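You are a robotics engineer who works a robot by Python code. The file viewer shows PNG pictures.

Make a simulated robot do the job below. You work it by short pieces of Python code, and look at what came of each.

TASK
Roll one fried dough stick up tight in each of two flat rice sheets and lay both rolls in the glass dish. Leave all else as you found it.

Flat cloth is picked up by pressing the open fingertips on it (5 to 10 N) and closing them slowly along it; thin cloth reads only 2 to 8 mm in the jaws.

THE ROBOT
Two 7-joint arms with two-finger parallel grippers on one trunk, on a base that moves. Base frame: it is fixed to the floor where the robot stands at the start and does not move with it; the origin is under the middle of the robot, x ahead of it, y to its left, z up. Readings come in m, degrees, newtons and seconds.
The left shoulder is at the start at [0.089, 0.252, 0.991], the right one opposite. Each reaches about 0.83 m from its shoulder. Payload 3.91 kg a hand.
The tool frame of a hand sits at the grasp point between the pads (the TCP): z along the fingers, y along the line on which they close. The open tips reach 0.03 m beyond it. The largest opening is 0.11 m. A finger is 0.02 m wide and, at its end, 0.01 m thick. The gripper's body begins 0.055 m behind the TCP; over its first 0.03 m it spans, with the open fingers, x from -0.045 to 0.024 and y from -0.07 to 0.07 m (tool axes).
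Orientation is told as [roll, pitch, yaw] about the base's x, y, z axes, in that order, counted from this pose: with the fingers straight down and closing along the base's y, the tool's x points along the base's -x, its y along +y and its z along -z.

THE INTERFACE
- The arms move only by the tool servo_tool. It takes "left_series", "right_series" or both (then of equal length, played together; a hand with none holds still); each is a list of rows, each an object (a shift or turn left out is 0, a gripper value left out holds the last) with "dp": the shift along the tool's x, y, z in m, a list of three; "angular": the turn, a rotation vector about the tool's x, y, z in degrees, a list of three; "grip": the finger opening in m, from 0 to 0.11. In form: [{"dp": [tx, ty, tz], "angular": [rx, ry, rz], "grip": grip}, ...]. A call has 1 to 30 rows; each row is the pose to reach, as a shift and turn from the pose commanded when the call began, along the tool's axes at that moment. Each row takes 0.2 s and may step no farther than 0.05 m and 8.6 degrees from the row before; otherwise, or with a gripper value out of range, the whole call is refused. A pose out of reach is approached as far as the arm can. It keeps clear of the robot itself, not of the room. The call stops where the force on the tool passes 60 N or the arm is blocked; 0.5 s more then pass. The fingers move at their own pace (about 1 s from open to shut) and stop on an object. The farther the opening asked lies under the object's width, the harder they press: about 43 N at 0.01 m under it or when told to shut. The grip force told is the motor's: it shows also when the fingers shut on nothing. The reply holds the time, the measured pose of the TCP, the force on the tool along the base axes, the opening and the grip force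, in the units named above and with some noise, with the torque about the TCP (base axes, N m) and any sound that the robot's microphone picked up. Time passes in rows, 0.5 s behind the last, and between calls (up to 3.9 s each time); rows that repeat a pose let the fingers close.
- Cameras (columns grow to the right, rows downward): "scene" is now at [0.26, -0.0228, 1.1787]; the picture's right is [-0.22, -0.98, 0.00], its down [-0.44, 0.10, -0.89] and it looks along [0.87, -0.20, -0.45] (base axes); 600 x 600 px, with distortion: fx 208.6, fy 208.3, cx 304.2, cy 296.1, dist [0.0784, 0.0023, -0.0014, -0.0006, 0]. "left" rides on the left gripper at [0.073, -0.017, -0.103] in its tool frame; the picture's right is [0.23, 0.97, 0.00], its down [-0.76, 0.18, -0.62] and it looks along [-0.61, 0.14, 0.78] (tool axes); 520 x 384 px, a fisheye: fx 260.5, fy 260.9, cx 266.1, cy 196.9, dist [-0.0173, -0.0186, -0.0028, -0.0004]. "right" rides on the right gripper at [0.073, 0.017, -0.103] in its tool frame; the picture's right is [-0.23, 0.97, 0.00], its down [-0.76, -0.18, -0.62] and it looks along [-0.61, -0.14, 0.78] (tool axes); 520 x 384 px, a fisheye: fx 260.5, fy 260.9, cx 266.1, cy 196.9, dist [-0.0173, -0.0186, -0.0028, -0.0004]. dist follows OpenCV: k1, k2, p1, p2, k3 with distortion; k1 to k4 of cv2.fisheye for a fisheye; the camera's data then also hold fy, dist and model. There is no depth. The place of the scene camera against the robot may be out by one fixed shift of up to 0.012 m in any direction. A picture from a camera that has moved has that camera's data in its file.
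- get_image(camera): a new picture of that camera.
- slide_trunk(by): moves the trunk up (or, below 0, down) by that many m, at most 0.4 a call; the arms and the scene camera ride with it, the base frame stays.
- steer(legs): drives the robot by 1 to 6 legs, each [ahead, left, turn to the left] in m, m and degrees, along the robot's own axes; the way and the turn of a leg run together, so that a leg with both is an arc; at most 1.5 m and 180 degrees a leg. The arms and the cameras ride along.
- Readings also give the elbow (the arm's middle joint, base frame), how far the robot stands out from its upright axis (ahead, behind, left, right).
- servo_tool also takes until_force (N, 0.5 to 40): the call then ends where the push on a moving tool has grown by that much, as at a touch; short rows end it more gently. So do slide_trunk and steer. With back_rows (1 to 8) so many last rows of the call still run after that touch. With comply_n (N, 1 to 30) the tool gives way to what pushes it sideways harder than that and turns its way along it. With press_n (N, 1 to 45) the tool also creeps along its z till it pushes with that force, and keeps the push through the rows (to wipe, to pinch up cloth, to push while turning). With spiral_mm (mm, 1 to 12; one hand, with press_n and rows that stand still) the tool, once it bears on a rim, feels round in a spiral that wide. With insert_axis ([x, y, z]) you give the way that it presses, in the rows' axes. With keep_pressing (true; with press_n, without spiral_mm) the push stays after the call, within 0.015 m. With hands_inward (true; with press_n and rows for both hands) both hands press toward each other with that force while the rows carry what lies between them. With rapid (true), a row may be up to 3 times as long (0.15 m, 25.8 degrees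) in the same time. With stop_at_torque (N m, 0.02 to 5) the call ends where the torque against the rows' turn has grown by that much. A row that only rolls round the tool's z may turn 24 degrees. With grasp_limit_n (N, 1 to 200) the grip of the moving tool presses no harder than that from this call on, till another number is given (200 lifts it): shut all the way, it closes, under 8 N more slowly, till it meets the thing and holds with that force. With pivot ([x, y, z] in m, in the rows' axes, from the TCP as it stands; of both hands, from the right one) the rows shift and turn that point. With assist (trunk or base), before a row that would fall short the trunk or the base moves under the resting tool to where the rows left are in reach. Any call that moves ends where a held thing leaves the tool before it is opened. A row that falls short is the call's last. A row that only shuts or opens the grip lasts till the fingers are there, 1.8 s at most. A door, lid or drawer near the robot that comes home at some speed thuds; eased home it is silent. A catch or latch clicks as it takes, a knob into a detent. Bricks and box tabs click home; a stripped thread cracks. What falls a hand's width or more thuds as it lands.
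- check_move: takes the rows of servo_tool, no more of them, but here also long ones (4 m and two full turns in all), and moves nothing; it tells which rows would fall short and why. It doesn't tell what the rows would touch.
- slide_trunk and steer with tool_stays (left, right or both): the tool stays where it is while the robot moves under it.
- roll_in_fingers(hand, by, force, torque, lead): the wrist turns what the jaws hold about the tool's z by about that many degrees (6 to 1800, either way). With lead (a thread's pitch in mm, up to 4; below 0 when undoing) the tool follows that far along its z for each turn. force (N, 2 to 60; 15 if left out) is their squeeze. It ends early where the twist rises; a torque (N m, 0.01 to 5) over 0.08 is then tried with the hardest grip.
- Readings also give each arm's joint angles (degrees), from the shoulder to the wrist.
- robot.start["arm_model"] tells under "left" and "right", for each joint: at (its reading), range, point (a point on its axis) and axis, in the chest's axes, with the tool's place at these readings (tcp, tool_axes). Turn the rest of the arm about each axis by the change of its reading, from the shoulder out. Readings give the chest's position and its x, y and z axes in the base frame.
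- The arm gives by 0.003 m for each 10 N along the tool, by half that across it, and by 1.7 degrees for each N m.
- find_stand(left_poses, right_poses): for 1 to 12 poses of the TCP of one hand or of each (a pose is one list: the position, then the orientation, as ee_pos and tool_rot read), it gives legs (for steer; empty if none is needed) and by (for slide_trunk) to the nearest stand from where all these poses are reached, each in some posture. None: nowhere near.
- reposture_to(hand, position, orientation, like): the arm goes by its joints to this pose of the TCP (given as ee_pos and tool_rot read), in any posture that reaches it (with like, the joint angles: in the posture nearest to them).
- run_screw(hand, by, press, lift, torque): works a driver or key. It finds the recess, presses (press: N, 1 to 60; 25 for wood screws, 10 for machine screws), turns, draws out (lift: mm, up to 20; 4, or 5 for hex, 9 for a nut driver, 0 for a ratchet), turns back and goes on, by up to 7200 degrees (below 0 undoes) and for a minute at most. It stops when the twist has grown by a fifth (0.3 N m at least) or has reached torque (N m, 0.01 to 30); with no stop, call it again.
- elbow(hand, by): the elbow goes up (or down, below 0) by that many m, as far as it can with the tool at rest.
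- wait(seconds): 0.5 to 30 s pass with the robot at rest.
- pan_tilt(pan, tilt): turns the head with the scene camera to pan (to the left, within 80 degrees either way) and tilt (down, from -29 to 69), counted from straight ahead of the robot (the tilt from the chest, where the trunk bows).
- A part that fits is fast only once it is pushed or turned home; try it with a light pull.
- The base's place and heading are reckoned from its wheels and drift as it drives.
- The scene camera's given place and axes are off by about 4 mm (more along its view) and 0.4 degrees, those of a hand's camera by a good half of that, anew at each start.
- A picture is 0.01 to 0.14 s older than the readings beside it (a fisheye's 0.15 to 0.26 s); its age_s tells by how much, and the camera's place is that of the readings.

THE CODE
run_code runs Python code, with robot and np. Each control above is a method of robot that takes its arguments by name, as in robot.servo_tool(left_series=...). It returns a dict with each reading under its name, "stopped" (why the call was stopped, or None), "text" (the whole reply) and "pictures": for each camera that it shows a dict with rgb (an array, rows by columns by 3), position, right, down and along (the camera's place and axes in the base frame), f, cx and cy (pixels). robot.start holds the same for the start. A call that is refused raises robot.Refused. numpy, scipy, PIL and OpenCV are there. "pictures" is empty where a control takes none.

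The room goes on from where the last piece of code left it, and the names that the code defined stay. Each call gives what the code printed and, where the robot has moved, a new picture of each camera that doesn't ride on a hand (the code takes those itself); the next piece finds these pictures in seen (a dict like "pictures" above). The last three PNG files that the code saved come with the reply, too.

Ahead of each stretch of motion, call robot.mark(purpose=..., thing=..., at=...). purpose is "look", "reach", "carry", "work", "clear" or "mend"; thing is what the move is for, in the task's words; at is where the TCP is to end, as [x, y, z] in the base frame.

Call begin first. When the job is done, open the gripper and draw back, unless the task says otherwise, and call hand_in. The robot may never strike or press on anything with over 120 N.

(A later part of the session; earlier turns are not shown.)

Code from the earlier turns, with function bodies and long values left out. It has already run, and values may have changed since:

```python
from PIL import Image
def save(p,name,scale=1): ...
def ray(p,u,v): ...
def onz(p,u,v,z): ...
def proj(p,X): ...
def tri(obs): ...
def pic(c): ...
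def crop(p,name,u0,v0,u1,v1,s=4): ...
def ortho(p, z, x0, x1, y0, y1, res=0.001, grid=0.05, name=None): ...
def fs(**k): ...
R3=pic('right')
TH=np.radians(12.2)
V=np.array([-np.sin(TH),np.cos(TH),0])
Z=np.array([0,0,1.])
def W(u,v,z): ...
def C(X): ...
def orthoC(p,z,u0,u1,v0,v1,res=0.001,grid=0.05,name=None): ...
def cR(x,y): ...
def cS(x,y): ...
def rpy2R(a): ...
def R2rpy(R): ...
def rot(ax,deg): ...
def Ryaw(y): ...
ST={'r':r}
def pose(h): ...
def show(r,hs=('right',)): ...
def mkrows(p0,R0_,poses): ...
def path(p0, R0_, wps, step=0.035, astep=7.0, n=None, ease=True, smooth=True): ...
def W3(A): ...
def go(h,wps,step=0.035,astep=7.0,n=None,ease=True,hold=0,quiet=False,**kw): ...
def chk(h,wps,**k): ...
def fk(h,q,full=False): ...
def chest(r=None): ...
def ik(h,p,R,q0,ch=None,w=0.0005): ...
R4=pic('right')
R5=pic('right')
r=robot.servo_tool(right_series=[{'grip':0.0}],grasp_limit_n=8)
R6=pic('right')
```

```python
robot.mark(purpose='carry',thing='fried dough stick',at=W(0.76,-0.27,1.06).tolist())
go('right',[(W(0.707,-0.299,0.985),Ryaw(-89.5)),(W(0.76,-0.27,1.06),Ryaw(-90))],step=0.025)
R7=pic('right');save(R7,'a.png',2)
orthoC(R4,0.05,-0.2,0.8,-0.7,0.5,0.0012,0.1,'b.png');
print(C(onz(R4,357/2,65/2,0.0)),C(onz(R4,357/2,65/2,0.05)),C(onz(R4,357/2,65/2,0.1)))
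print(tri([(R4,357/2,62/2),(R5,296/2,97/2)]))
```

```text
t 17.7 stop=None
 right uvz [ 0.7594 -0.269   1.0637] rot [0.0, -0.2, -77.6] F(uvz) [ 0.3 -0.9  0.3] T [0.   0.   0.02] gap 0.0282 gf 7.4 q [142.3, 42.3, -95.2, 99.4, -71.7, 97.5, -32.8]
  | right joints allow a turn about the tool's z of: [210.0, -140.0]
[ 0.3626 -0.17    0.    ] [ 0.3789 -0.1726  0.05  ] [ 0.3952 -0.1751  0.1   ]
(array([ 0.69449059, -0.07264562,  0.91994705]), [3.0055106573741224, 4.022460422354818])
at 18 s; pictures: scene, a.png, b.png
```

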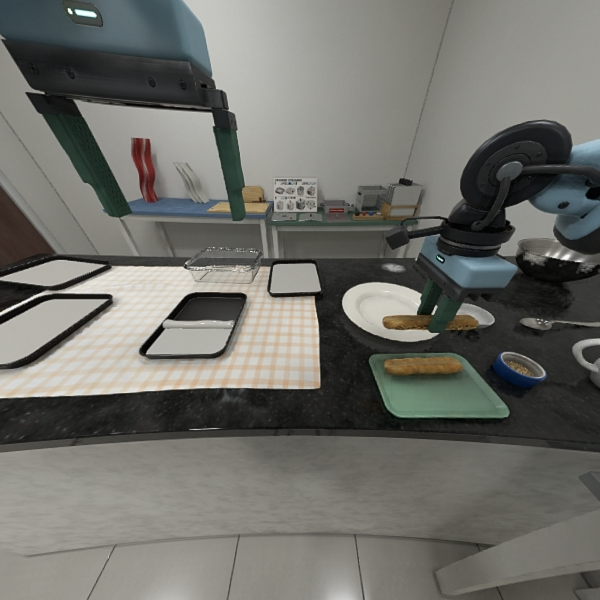

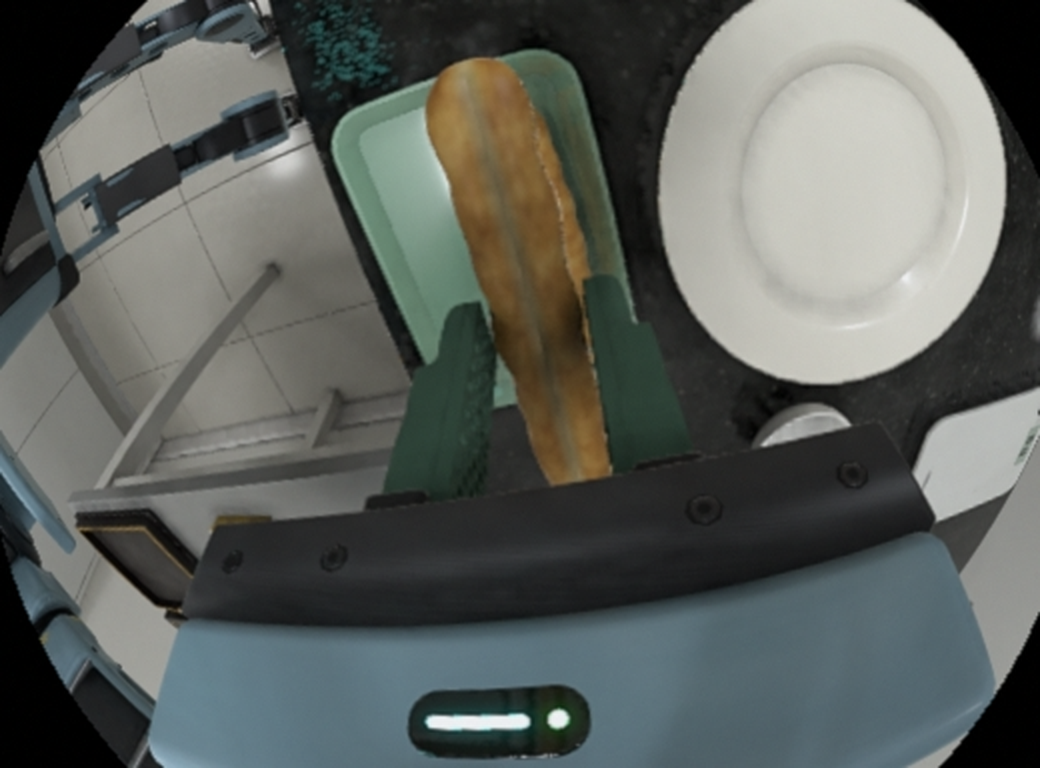

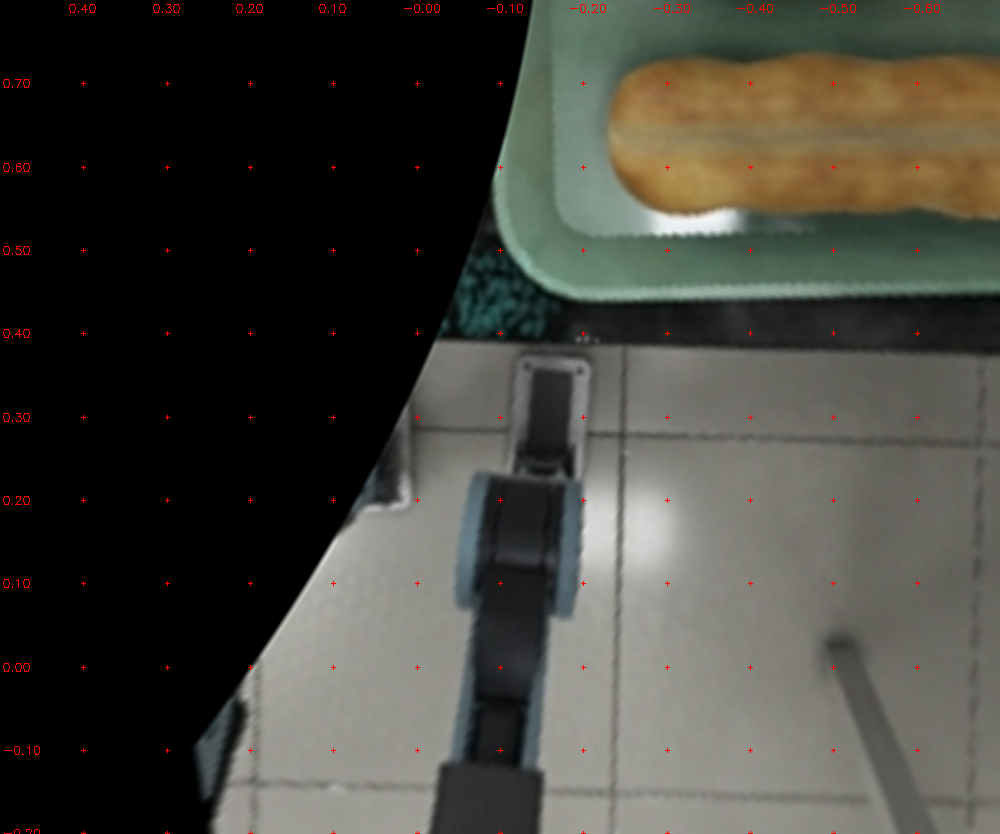

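```python
r=ST['r'];print(r['stands out'],r['chest position'],r['chest axes'],r['robot x, y, heading'])
cp,cA=chest();b=r['robot x, y, heading'];Rb=rot(Z,b[2])
CH_L=(Rb.T@(cp-np.array([b[0],b[1],0])),Rb.T@cA)
def chest_at(u,v,hd=0,dz=0):
    Rb=rot(Z,np.degrees(TH)+hd);return W(u,v,dz)+Rb@CH_L[0],Rb@CH_L[1]
def Rt(tilt,yaw=-90):  # tilt>0: the hand leans away from the robot (top goes +u)
    return rot(V,tilt)@Ryaw(yaw)
q0=np.array(r['right_joint angles'])
for us,vs in [(0.36,0.62),(0.40,0.62),(0.40,0.70),(0.44,0.62),(0.44,0.7)]:
    print('stand',us,vs)
    for u in (0.8,0.9,1.0):
        s=''
        for tl in (-60,-45,-20,0,20,45):
            R=Rt(tl);p=W(u,0.565,0.915)-0.028*R[:,2]
            q,e1,e2=ik('right',p,R,q0,chest_at(us,vs))
            s+=' %d:%s'%(tl,'ok' if e1<0.001 and e2<0.5 else '%.3f'%e1)
        print('  ',u,s)
```

```text
[0.56, 0.302, 0.43, 0.523] [0.3137, 0.0101, 1.1139] [[0.8511, 0.1827, -0.4922], [-0.2098, 0.9777, 0.0001], [0.4812, 0.1032, 0.8705]] [0.2598, 0.0011, 12.2]
stand 0.36 0.62
   0.8  -60:ok -45:ok -20:ok 0:ok 20:ok 45:ok
   0.9  -60:ok -45:ok -20:ok 0:ok 20:ok 45:0.010
   1.0  -60:ok -45:ok -20:ok 0:ok 20:0.017 45:0.065
stand 0.4 0.62
   0.8  -60:0.003 -45:ok -20:ok 0:ok 20:ok 45:ok
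   0.9  -60:ok -45:ok -20:ok 0:ok 20:ok 45:ok
   1.0  -60:ok -45:ok -20:ok 0:ok 20:ok 45:0.041
stand 0.4 0.7
   0.8  -60:0.041 -45:0.030 -20:ok 0:ok 20:ok 45:ok
   0.9  -60:ok -45:ok -20:ok 0:ok 20:ok 45:ok
   1.0  -60:ok -45:ok -20:ok 0:ok 20:ok 45:0.030
stand 0.44 0.62
   0.8  -60:0.014 -45:0.011 -20:ok 0:ok 20:ok 45:ok
   0.9  -60:ok -45:ok -20:ok 0:ok 20:ok 45:ok
   1.0  -60:ok -45:ok -20:ok 0:ok 20:ok 45:0.019
stand 0.44 0.7
   0.8  -60:0.052 -45:0.046 -20:0.008 0:ok 20:ok 45:ok
   0.9  -60:0.012 -45:ok -20:ok 0:ok 20:ok 45:ok
   1.0  -60:ok -45:ok -20:ok 0:ok 20:ok 45:0.011
at 18 s; pictures: none, as the robot has not moved
```

```python
robot.mark(purpose='carry',thing='fried dough stick',at=W(0.895,0.385,1.064).tolist())
r=robot.steer(legs=[[0.136,0.654,0]]);ST['r']=r;show(r,('right','left'));print(r['robot x, y, heading'],C(r['robot x, y, heading'][:2]+[0]))
S8=pic('scene');L8=pic('left');R8=pic('right')
save(S8,'a.png',2);save(L8,'b.png',2);save(R8,'c.png',2)
```

```text
t 23.9 stop=None
 right uvz [0.8961 0.3766 1.0627] rot [-0.1, -0.3, -78.0] F(uvz) [ 0.1 -0.1  0.8] T [-0.02 -0.01 -0.01] gap 0.0282 gf 7.4 q [142.2, 42.3, -95.2, 99.4, -71.7, 97.5, -32.8]
 left uvz [0.8699 0.7201 1.2433] rot [0.0, 0.2, 11.8] F(uvz) [ 0.  -0.8 -0.9] T [ 0.02 -0.02  0.  ] gap 0.11 gf 0.0 q [154.6, 23.8, -83.2, 78.0, 119.8, -115.4, 63.2]
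[0.2646, 0.6656, 11.7] [0.3993 0.5947 0.    ]
at 24 s; pictures: scene, a.png, b.png, c.png
```

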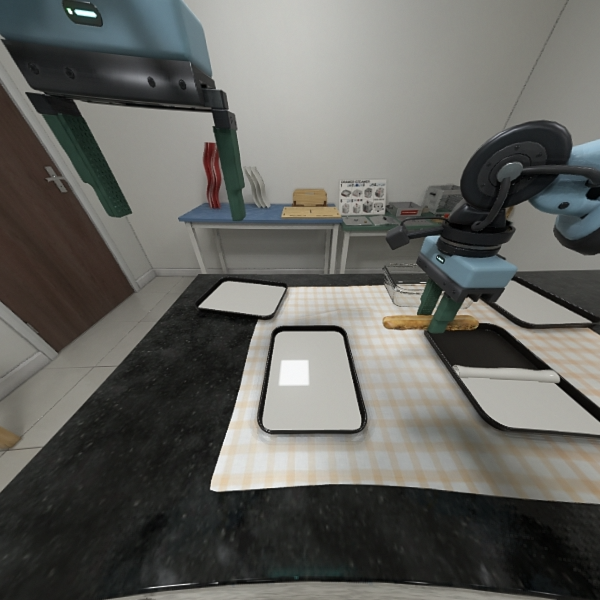

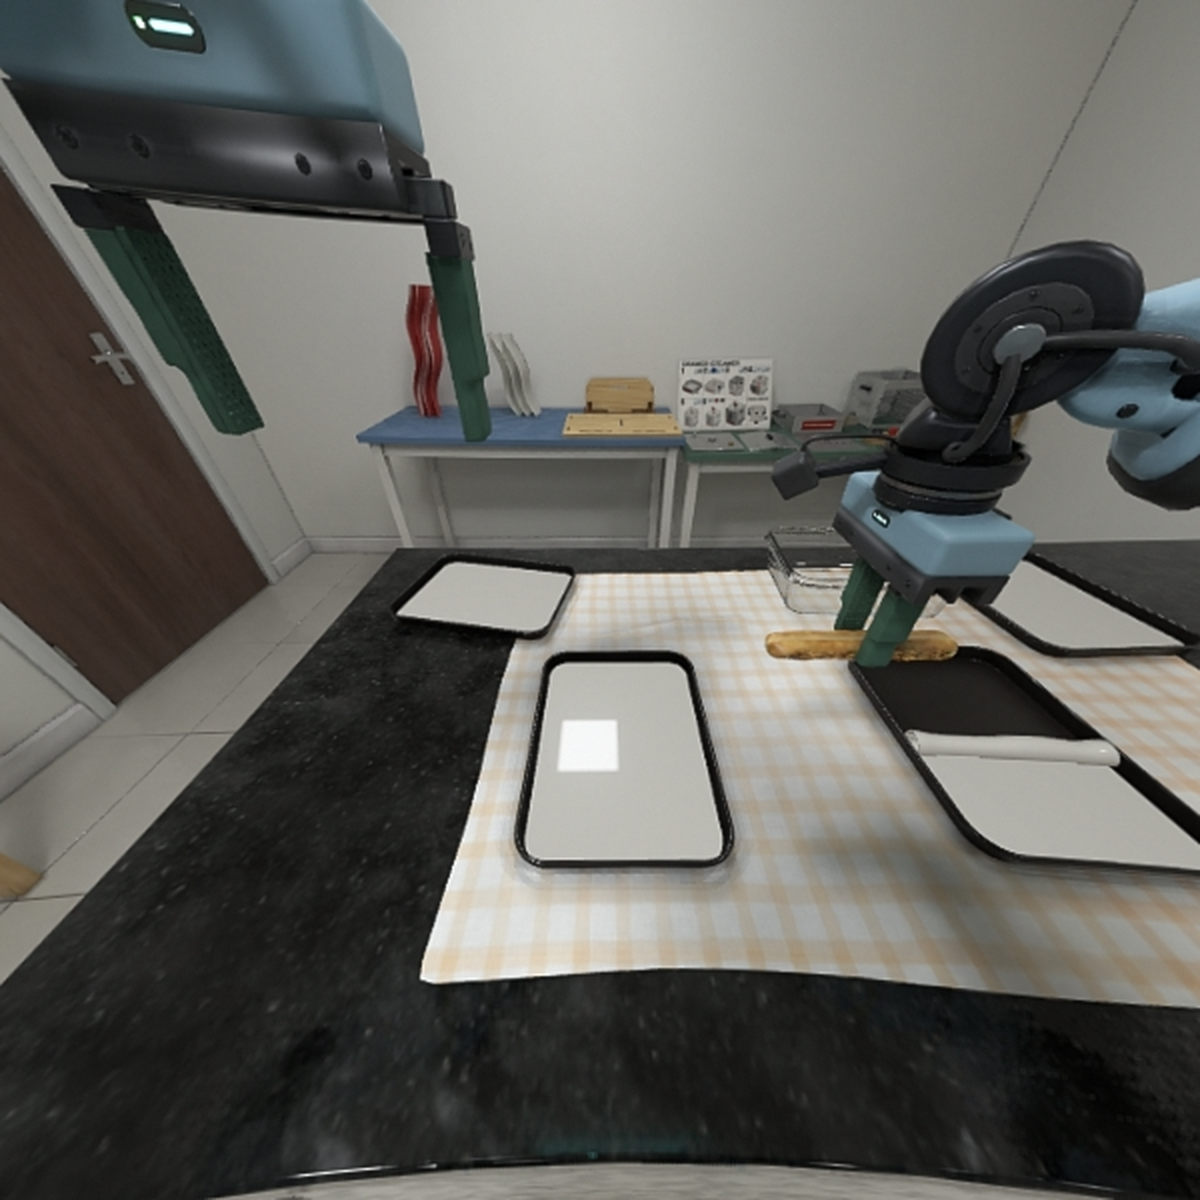

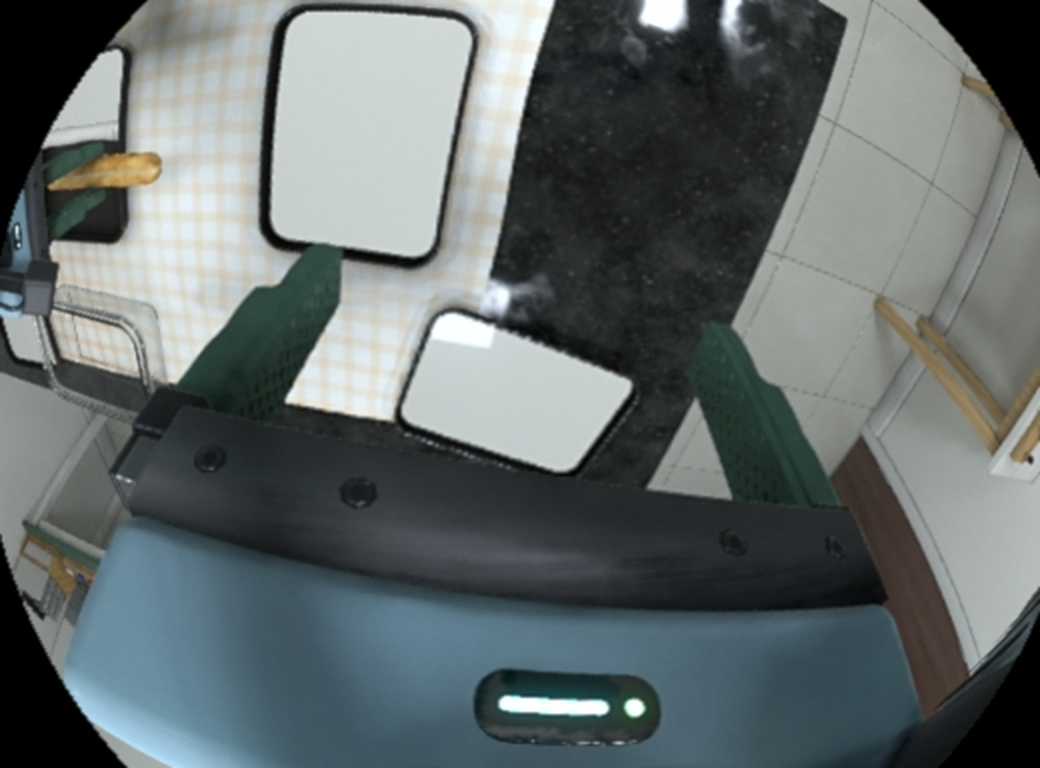

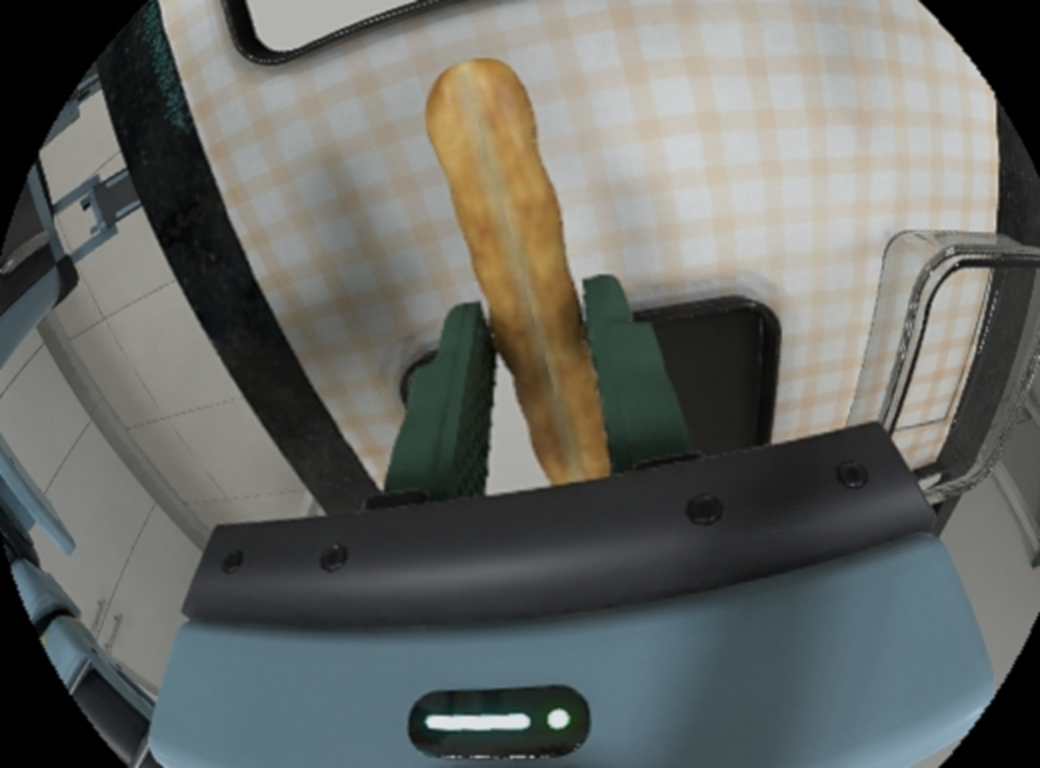

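```python
crop(S8,'a.png',435,340,575,405,9)
ims=[orthoC(p,0.905,0.74,1.06,0.44,0.69,0.0004,0.02) for p in (S8,L8)]
Image.fromarray(np.hstack(ims)).save('b.png')
crop(R8,'c.png',100,0,260,50,8)
```

```text
at 24 s; pictures: a.png, b.png, c.png
```

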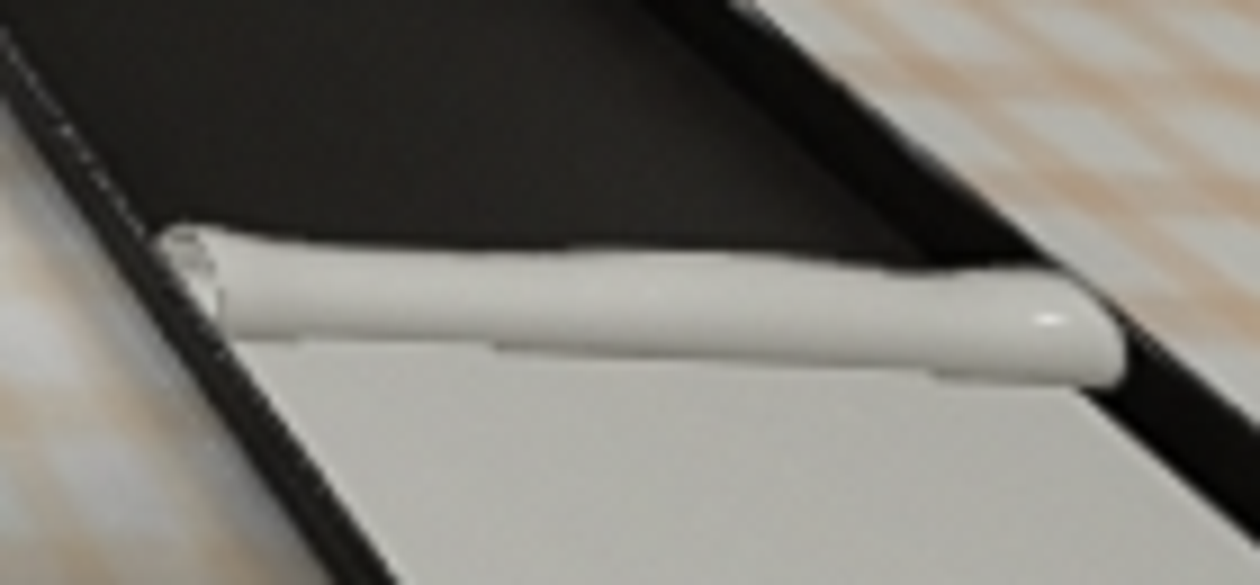

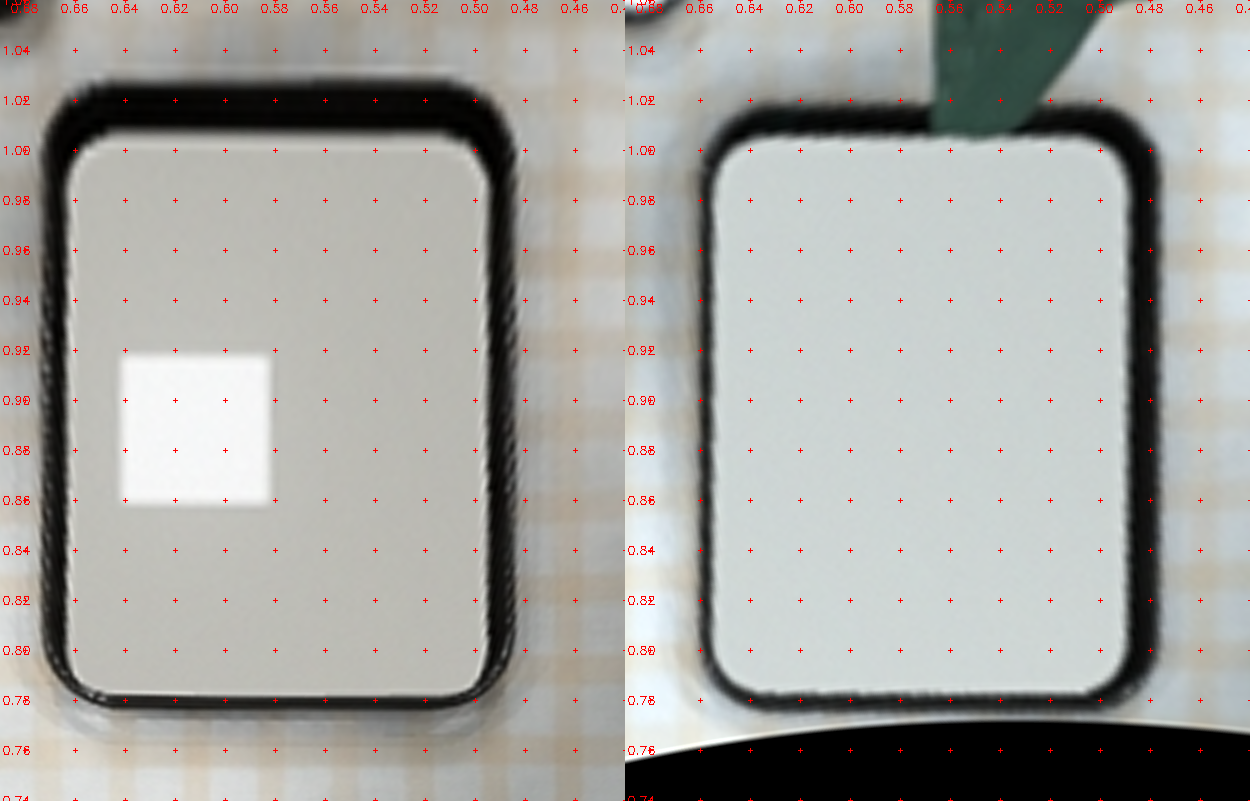

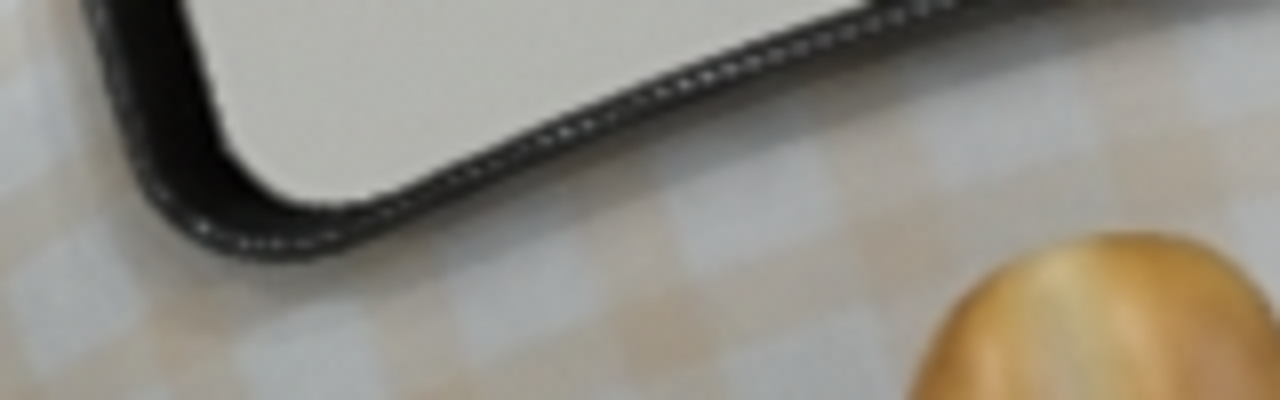

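```python
robot.mark(purpose='carry',thing='fried dough stick onto the rice sheet',at=W(0.80,0.572,0.945).tolist())
go('right',[(W(0.82,0.54,1.02),Ryaw(-90)),(W(0.802,0.572,0.975),Ryaw(-90))],step=0.025)
R9=pic('right');S9=pic('scene');L9=pic('left')
save(R9,'a.png',2);save(L9,'b.png',2)
orthoC(R9,0.905,0.74,0.94,0.44,0.69,0.00025,0.01,'c.png');
```

```text
t 26.8 stop=None
 right uvz [0.8029 0.5727 0.9758] rot [-0.1, 0.2, -78.0] F(uvz) [ 0.4  0.6 -1. ] T [ 0.   -0.03 -0.01] gap 0.0282 gf 7.3 q [136.7, 17.9, -97.2, 110.5, -75.1, 82.6, 0.5]
  | right joints allow a turn about the tool's z of: [190.0, -170.0]
at 27 s; pictures: scene, a.png, b.png, c.png
```

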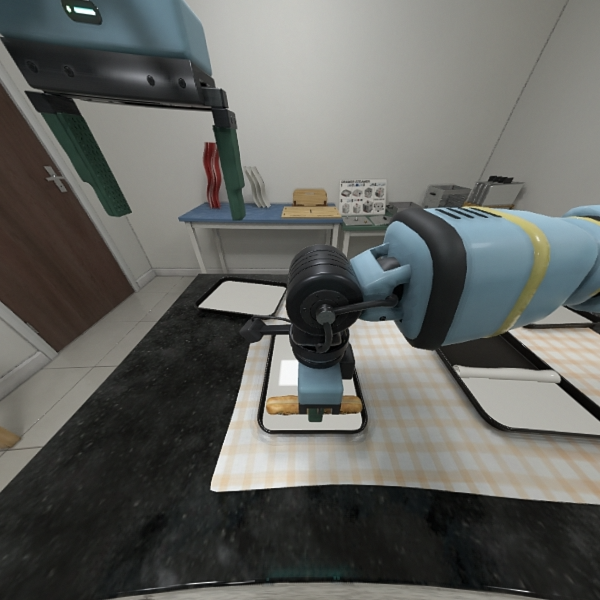

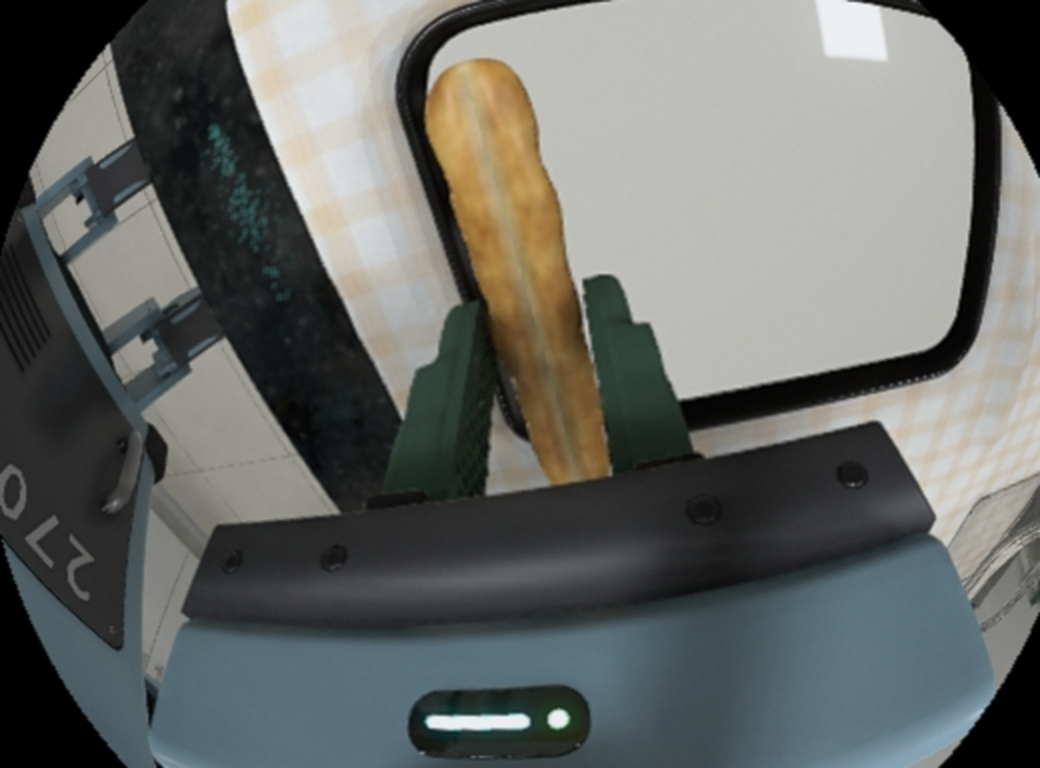

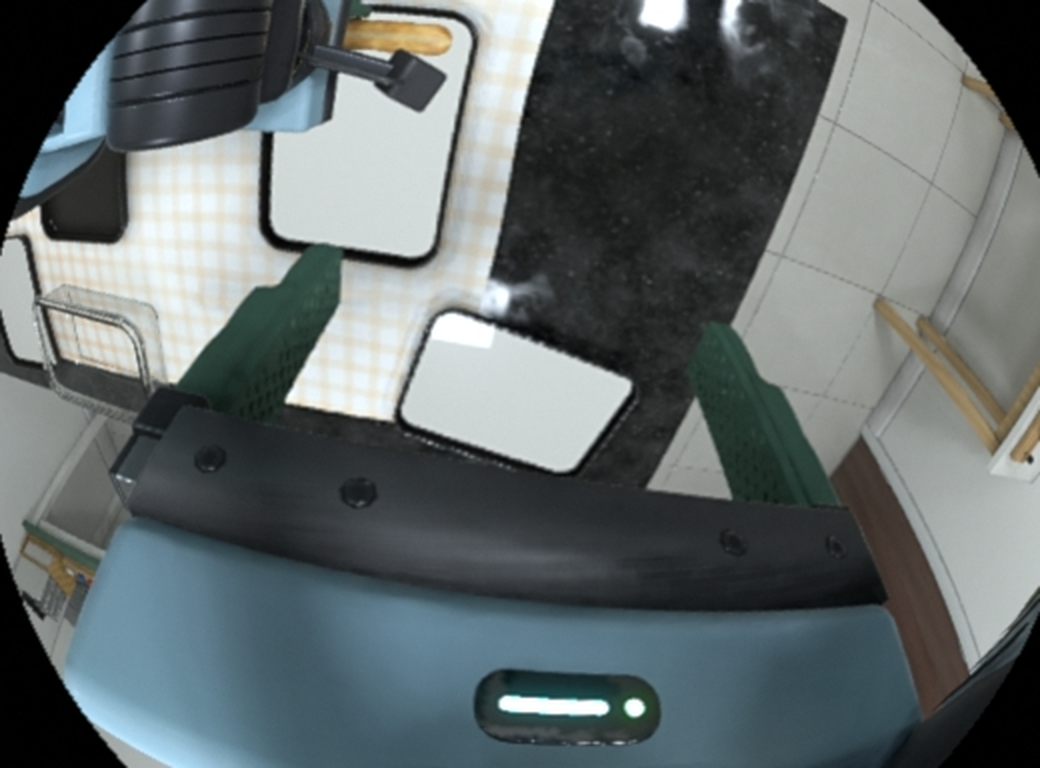

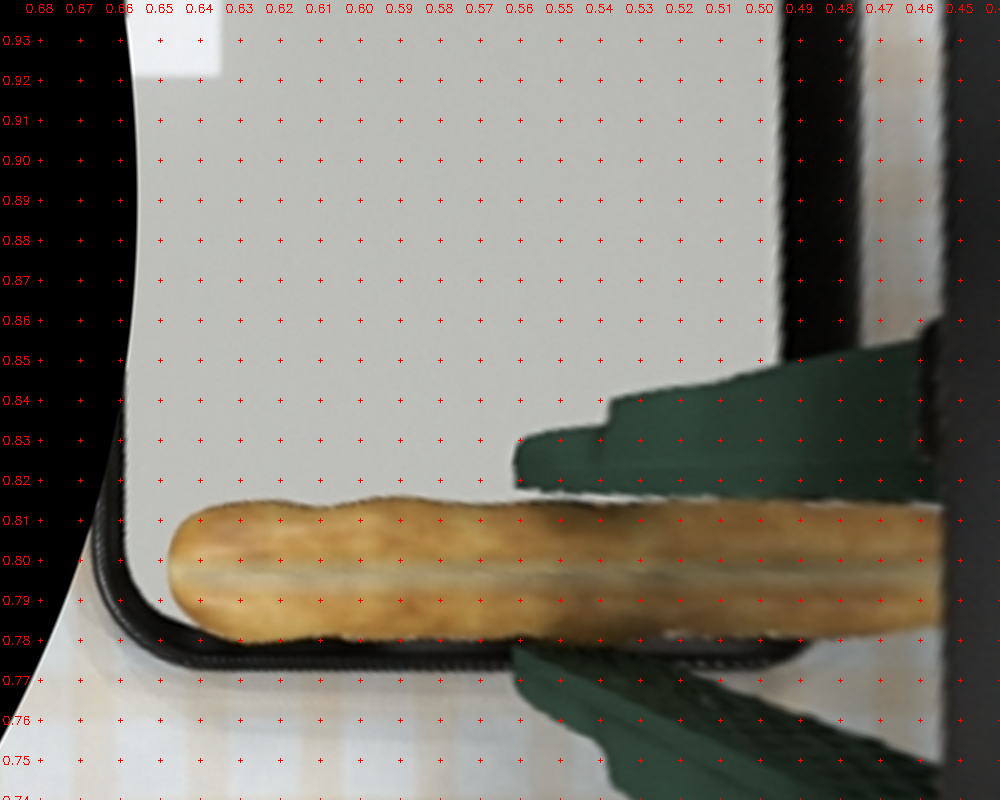

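```python
ims=[]
for p in (R5,R6,R7,R9):
    ims.append(np.asarray(Image.fromarray(p['rgb']).crop((200,15,330,250)).resize((390,705),Image.BICUBIC)))
Image.fromarray(np.hstack(ims)).save('a.png')
crop(S8,'b.png',370,280,500,350,10)
ims=[orthoC(p,0.905,0.74,1.06,0.44,0.69,0.0004,0.02) for p in (R9,R8)]
Image.fromarray(np.hstack(ims)).save('c.png')
```

```text
at 27 s; pictures: a.png, b.png, c.png
```

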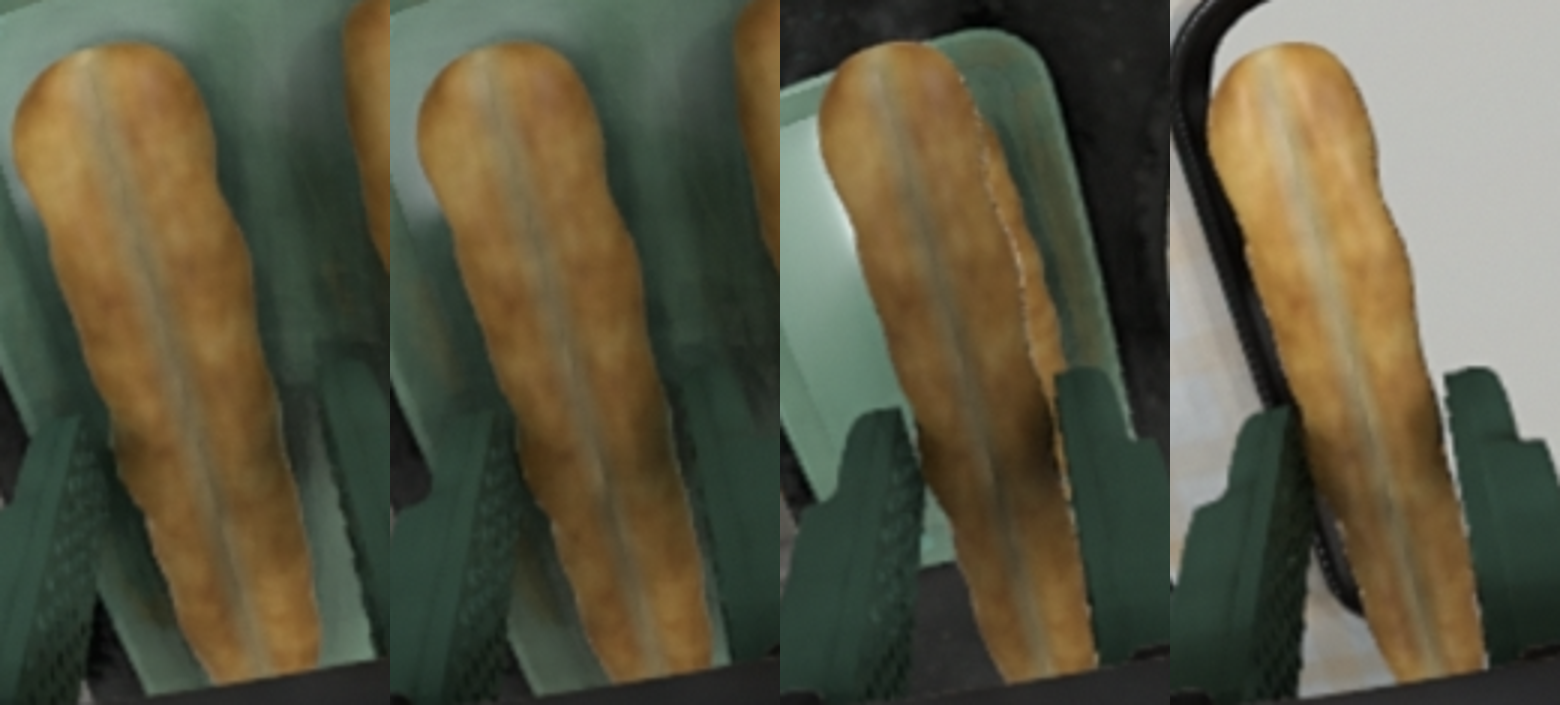

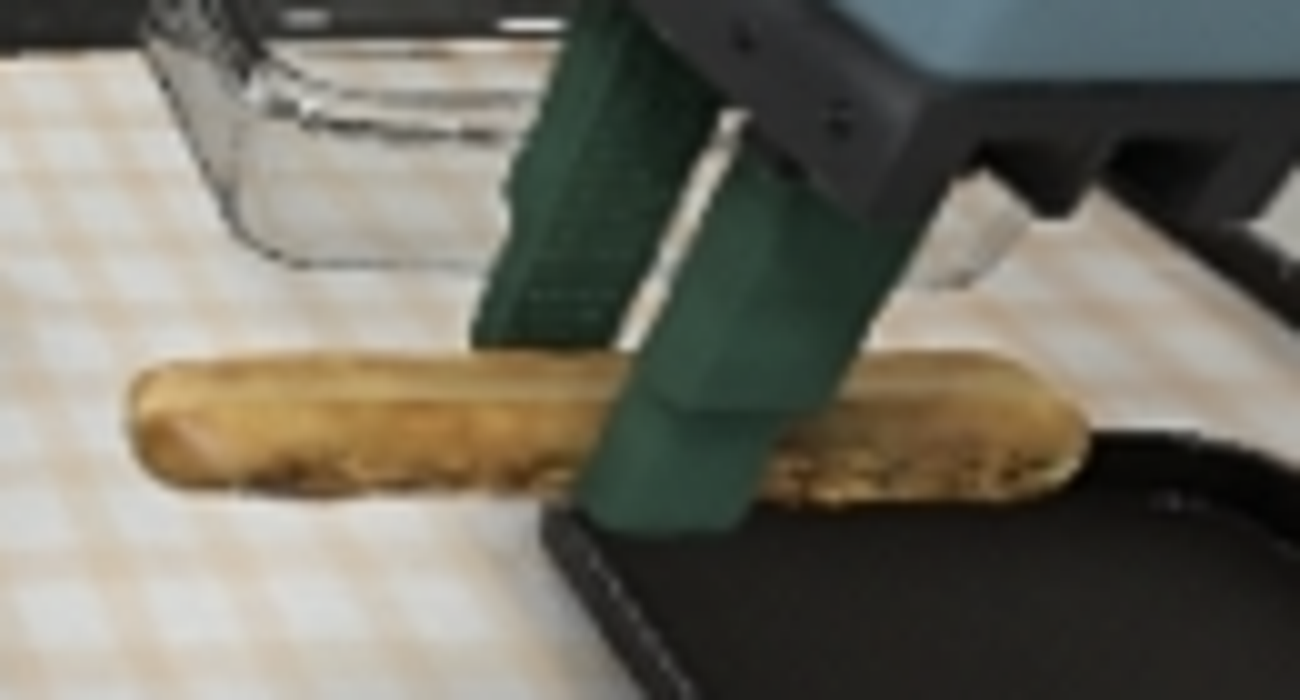

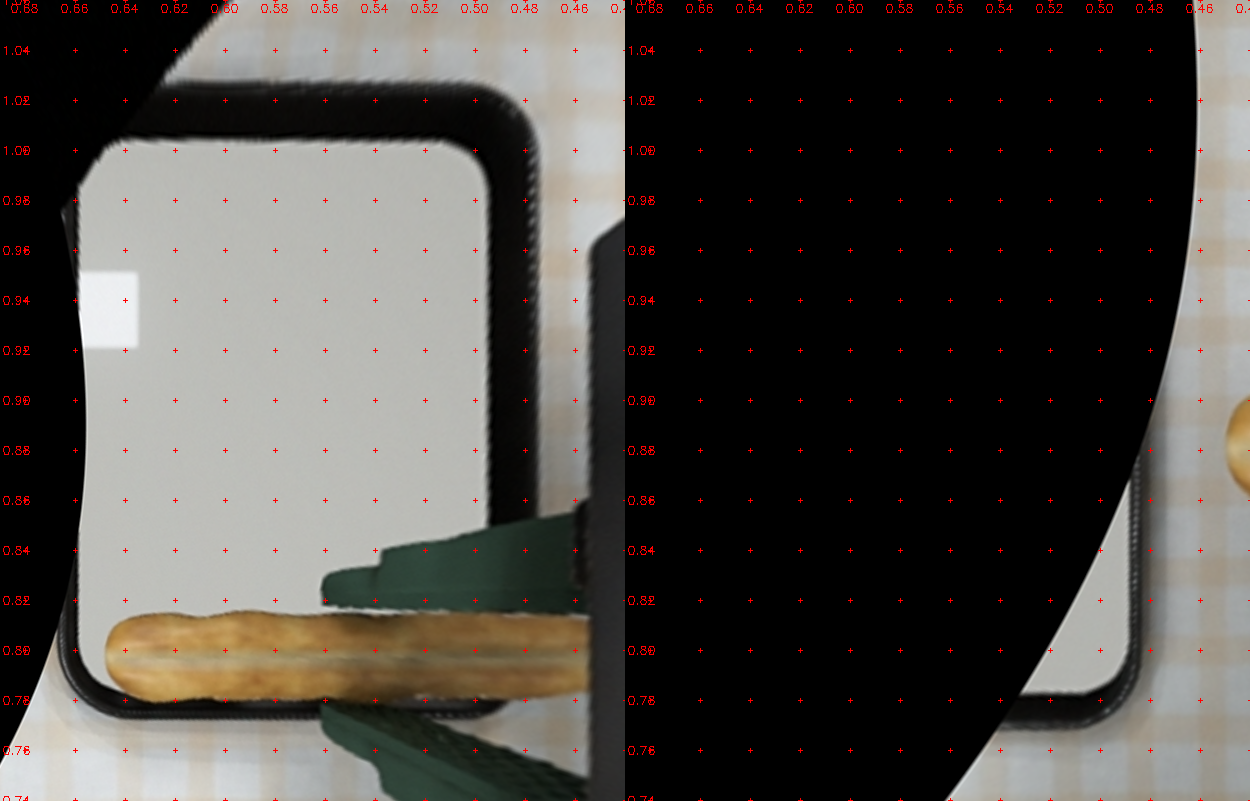

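```python
robot.mark(purpose='carry',thing='fried dough stick onto the rice sheet',at=W(0.805,0.576,0.944).tolist())
go('right',[(W(0.805,0.576,0.955),Ryaw(-90)),(W(0.805,0.576,0.938),Ryaw(-90))],step=0.004,ease=False,until_force=2)
R10=pic('right');save(R10,'a.png',2)
```

```text
t 29.2 stop=stopped in row 10 (right hand): the force on the tool changed by as much as was asked; the commanded pose now lies on the row's line, as far along as the tool got
 right uvz [0.8047 0.5757 0.9444] rot [0.0, 0.2, -77.6] F(uvz) [-0.3 -0.9 -0.1] T [0.04 0.01 0.04] gap 0.0282 gf 7.6 q [133.7, 17.1, -99.3, 110.5, -78.8, 80.5, 0.6]
  | right joints allow a turn about the tool's z of: [190.0, -170.0]
  | stopped in row 10 (right hand): the force on the tool changed by as much as was asked; the commanded pose now lies on the row's line, as far along as the tool got
at 29 s; pictures: scene, a.png
```

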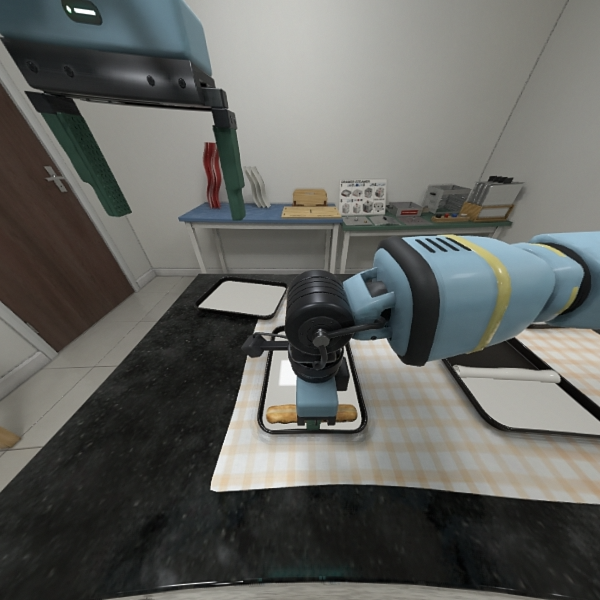

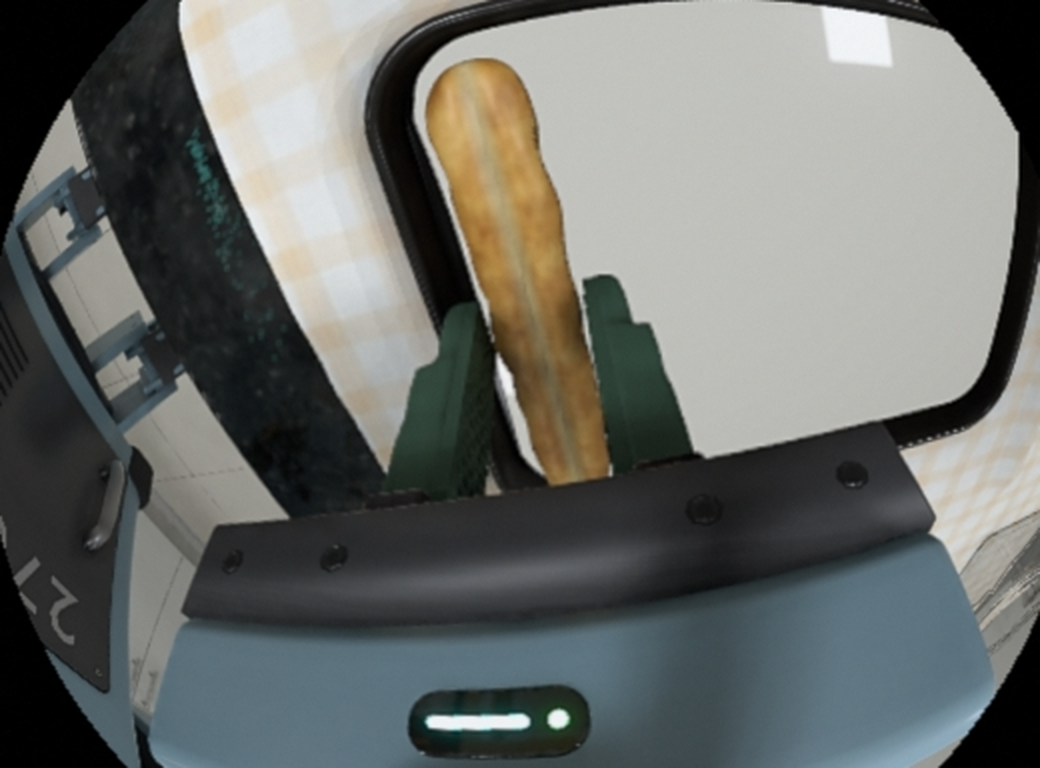

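```python
ims=[orthoC(p,0.905,0.75,1.04,0.46,0.68,0.00035,0.01) for p in (R9,R10)]
Image.fromarray(np.hstack(ims)).save('a.png')
```

```text
at 29 s; pictures: a.png
```

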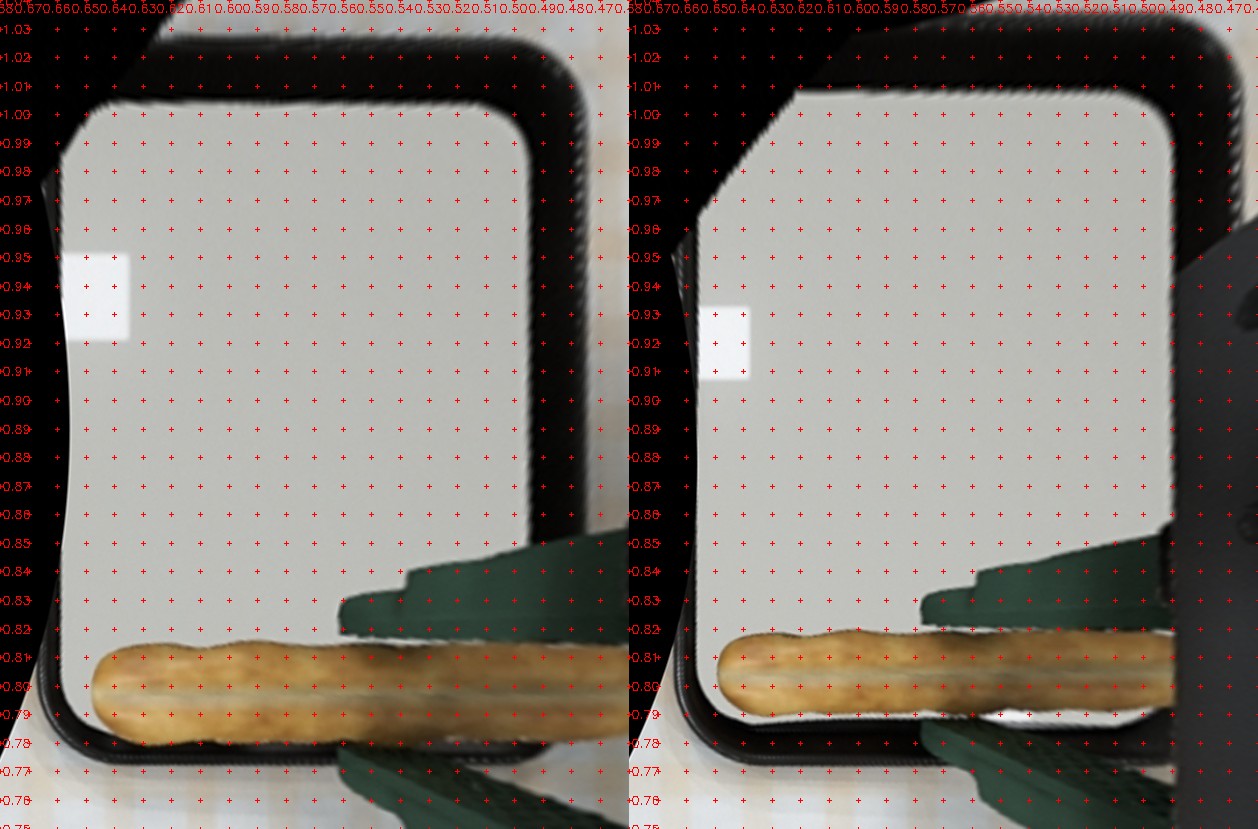

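```python
R11=pic('right');S11=pic('scene');L11=pic('left')
crop(R11,'a.png',170,0,330,250,5)
crop(S11,'b.png',245,380,385,445,9)
crop(L11,'c.png',140,0,260,70,9)
```

```text
at 29 s; pictures: a.png, b.png, c.png
```

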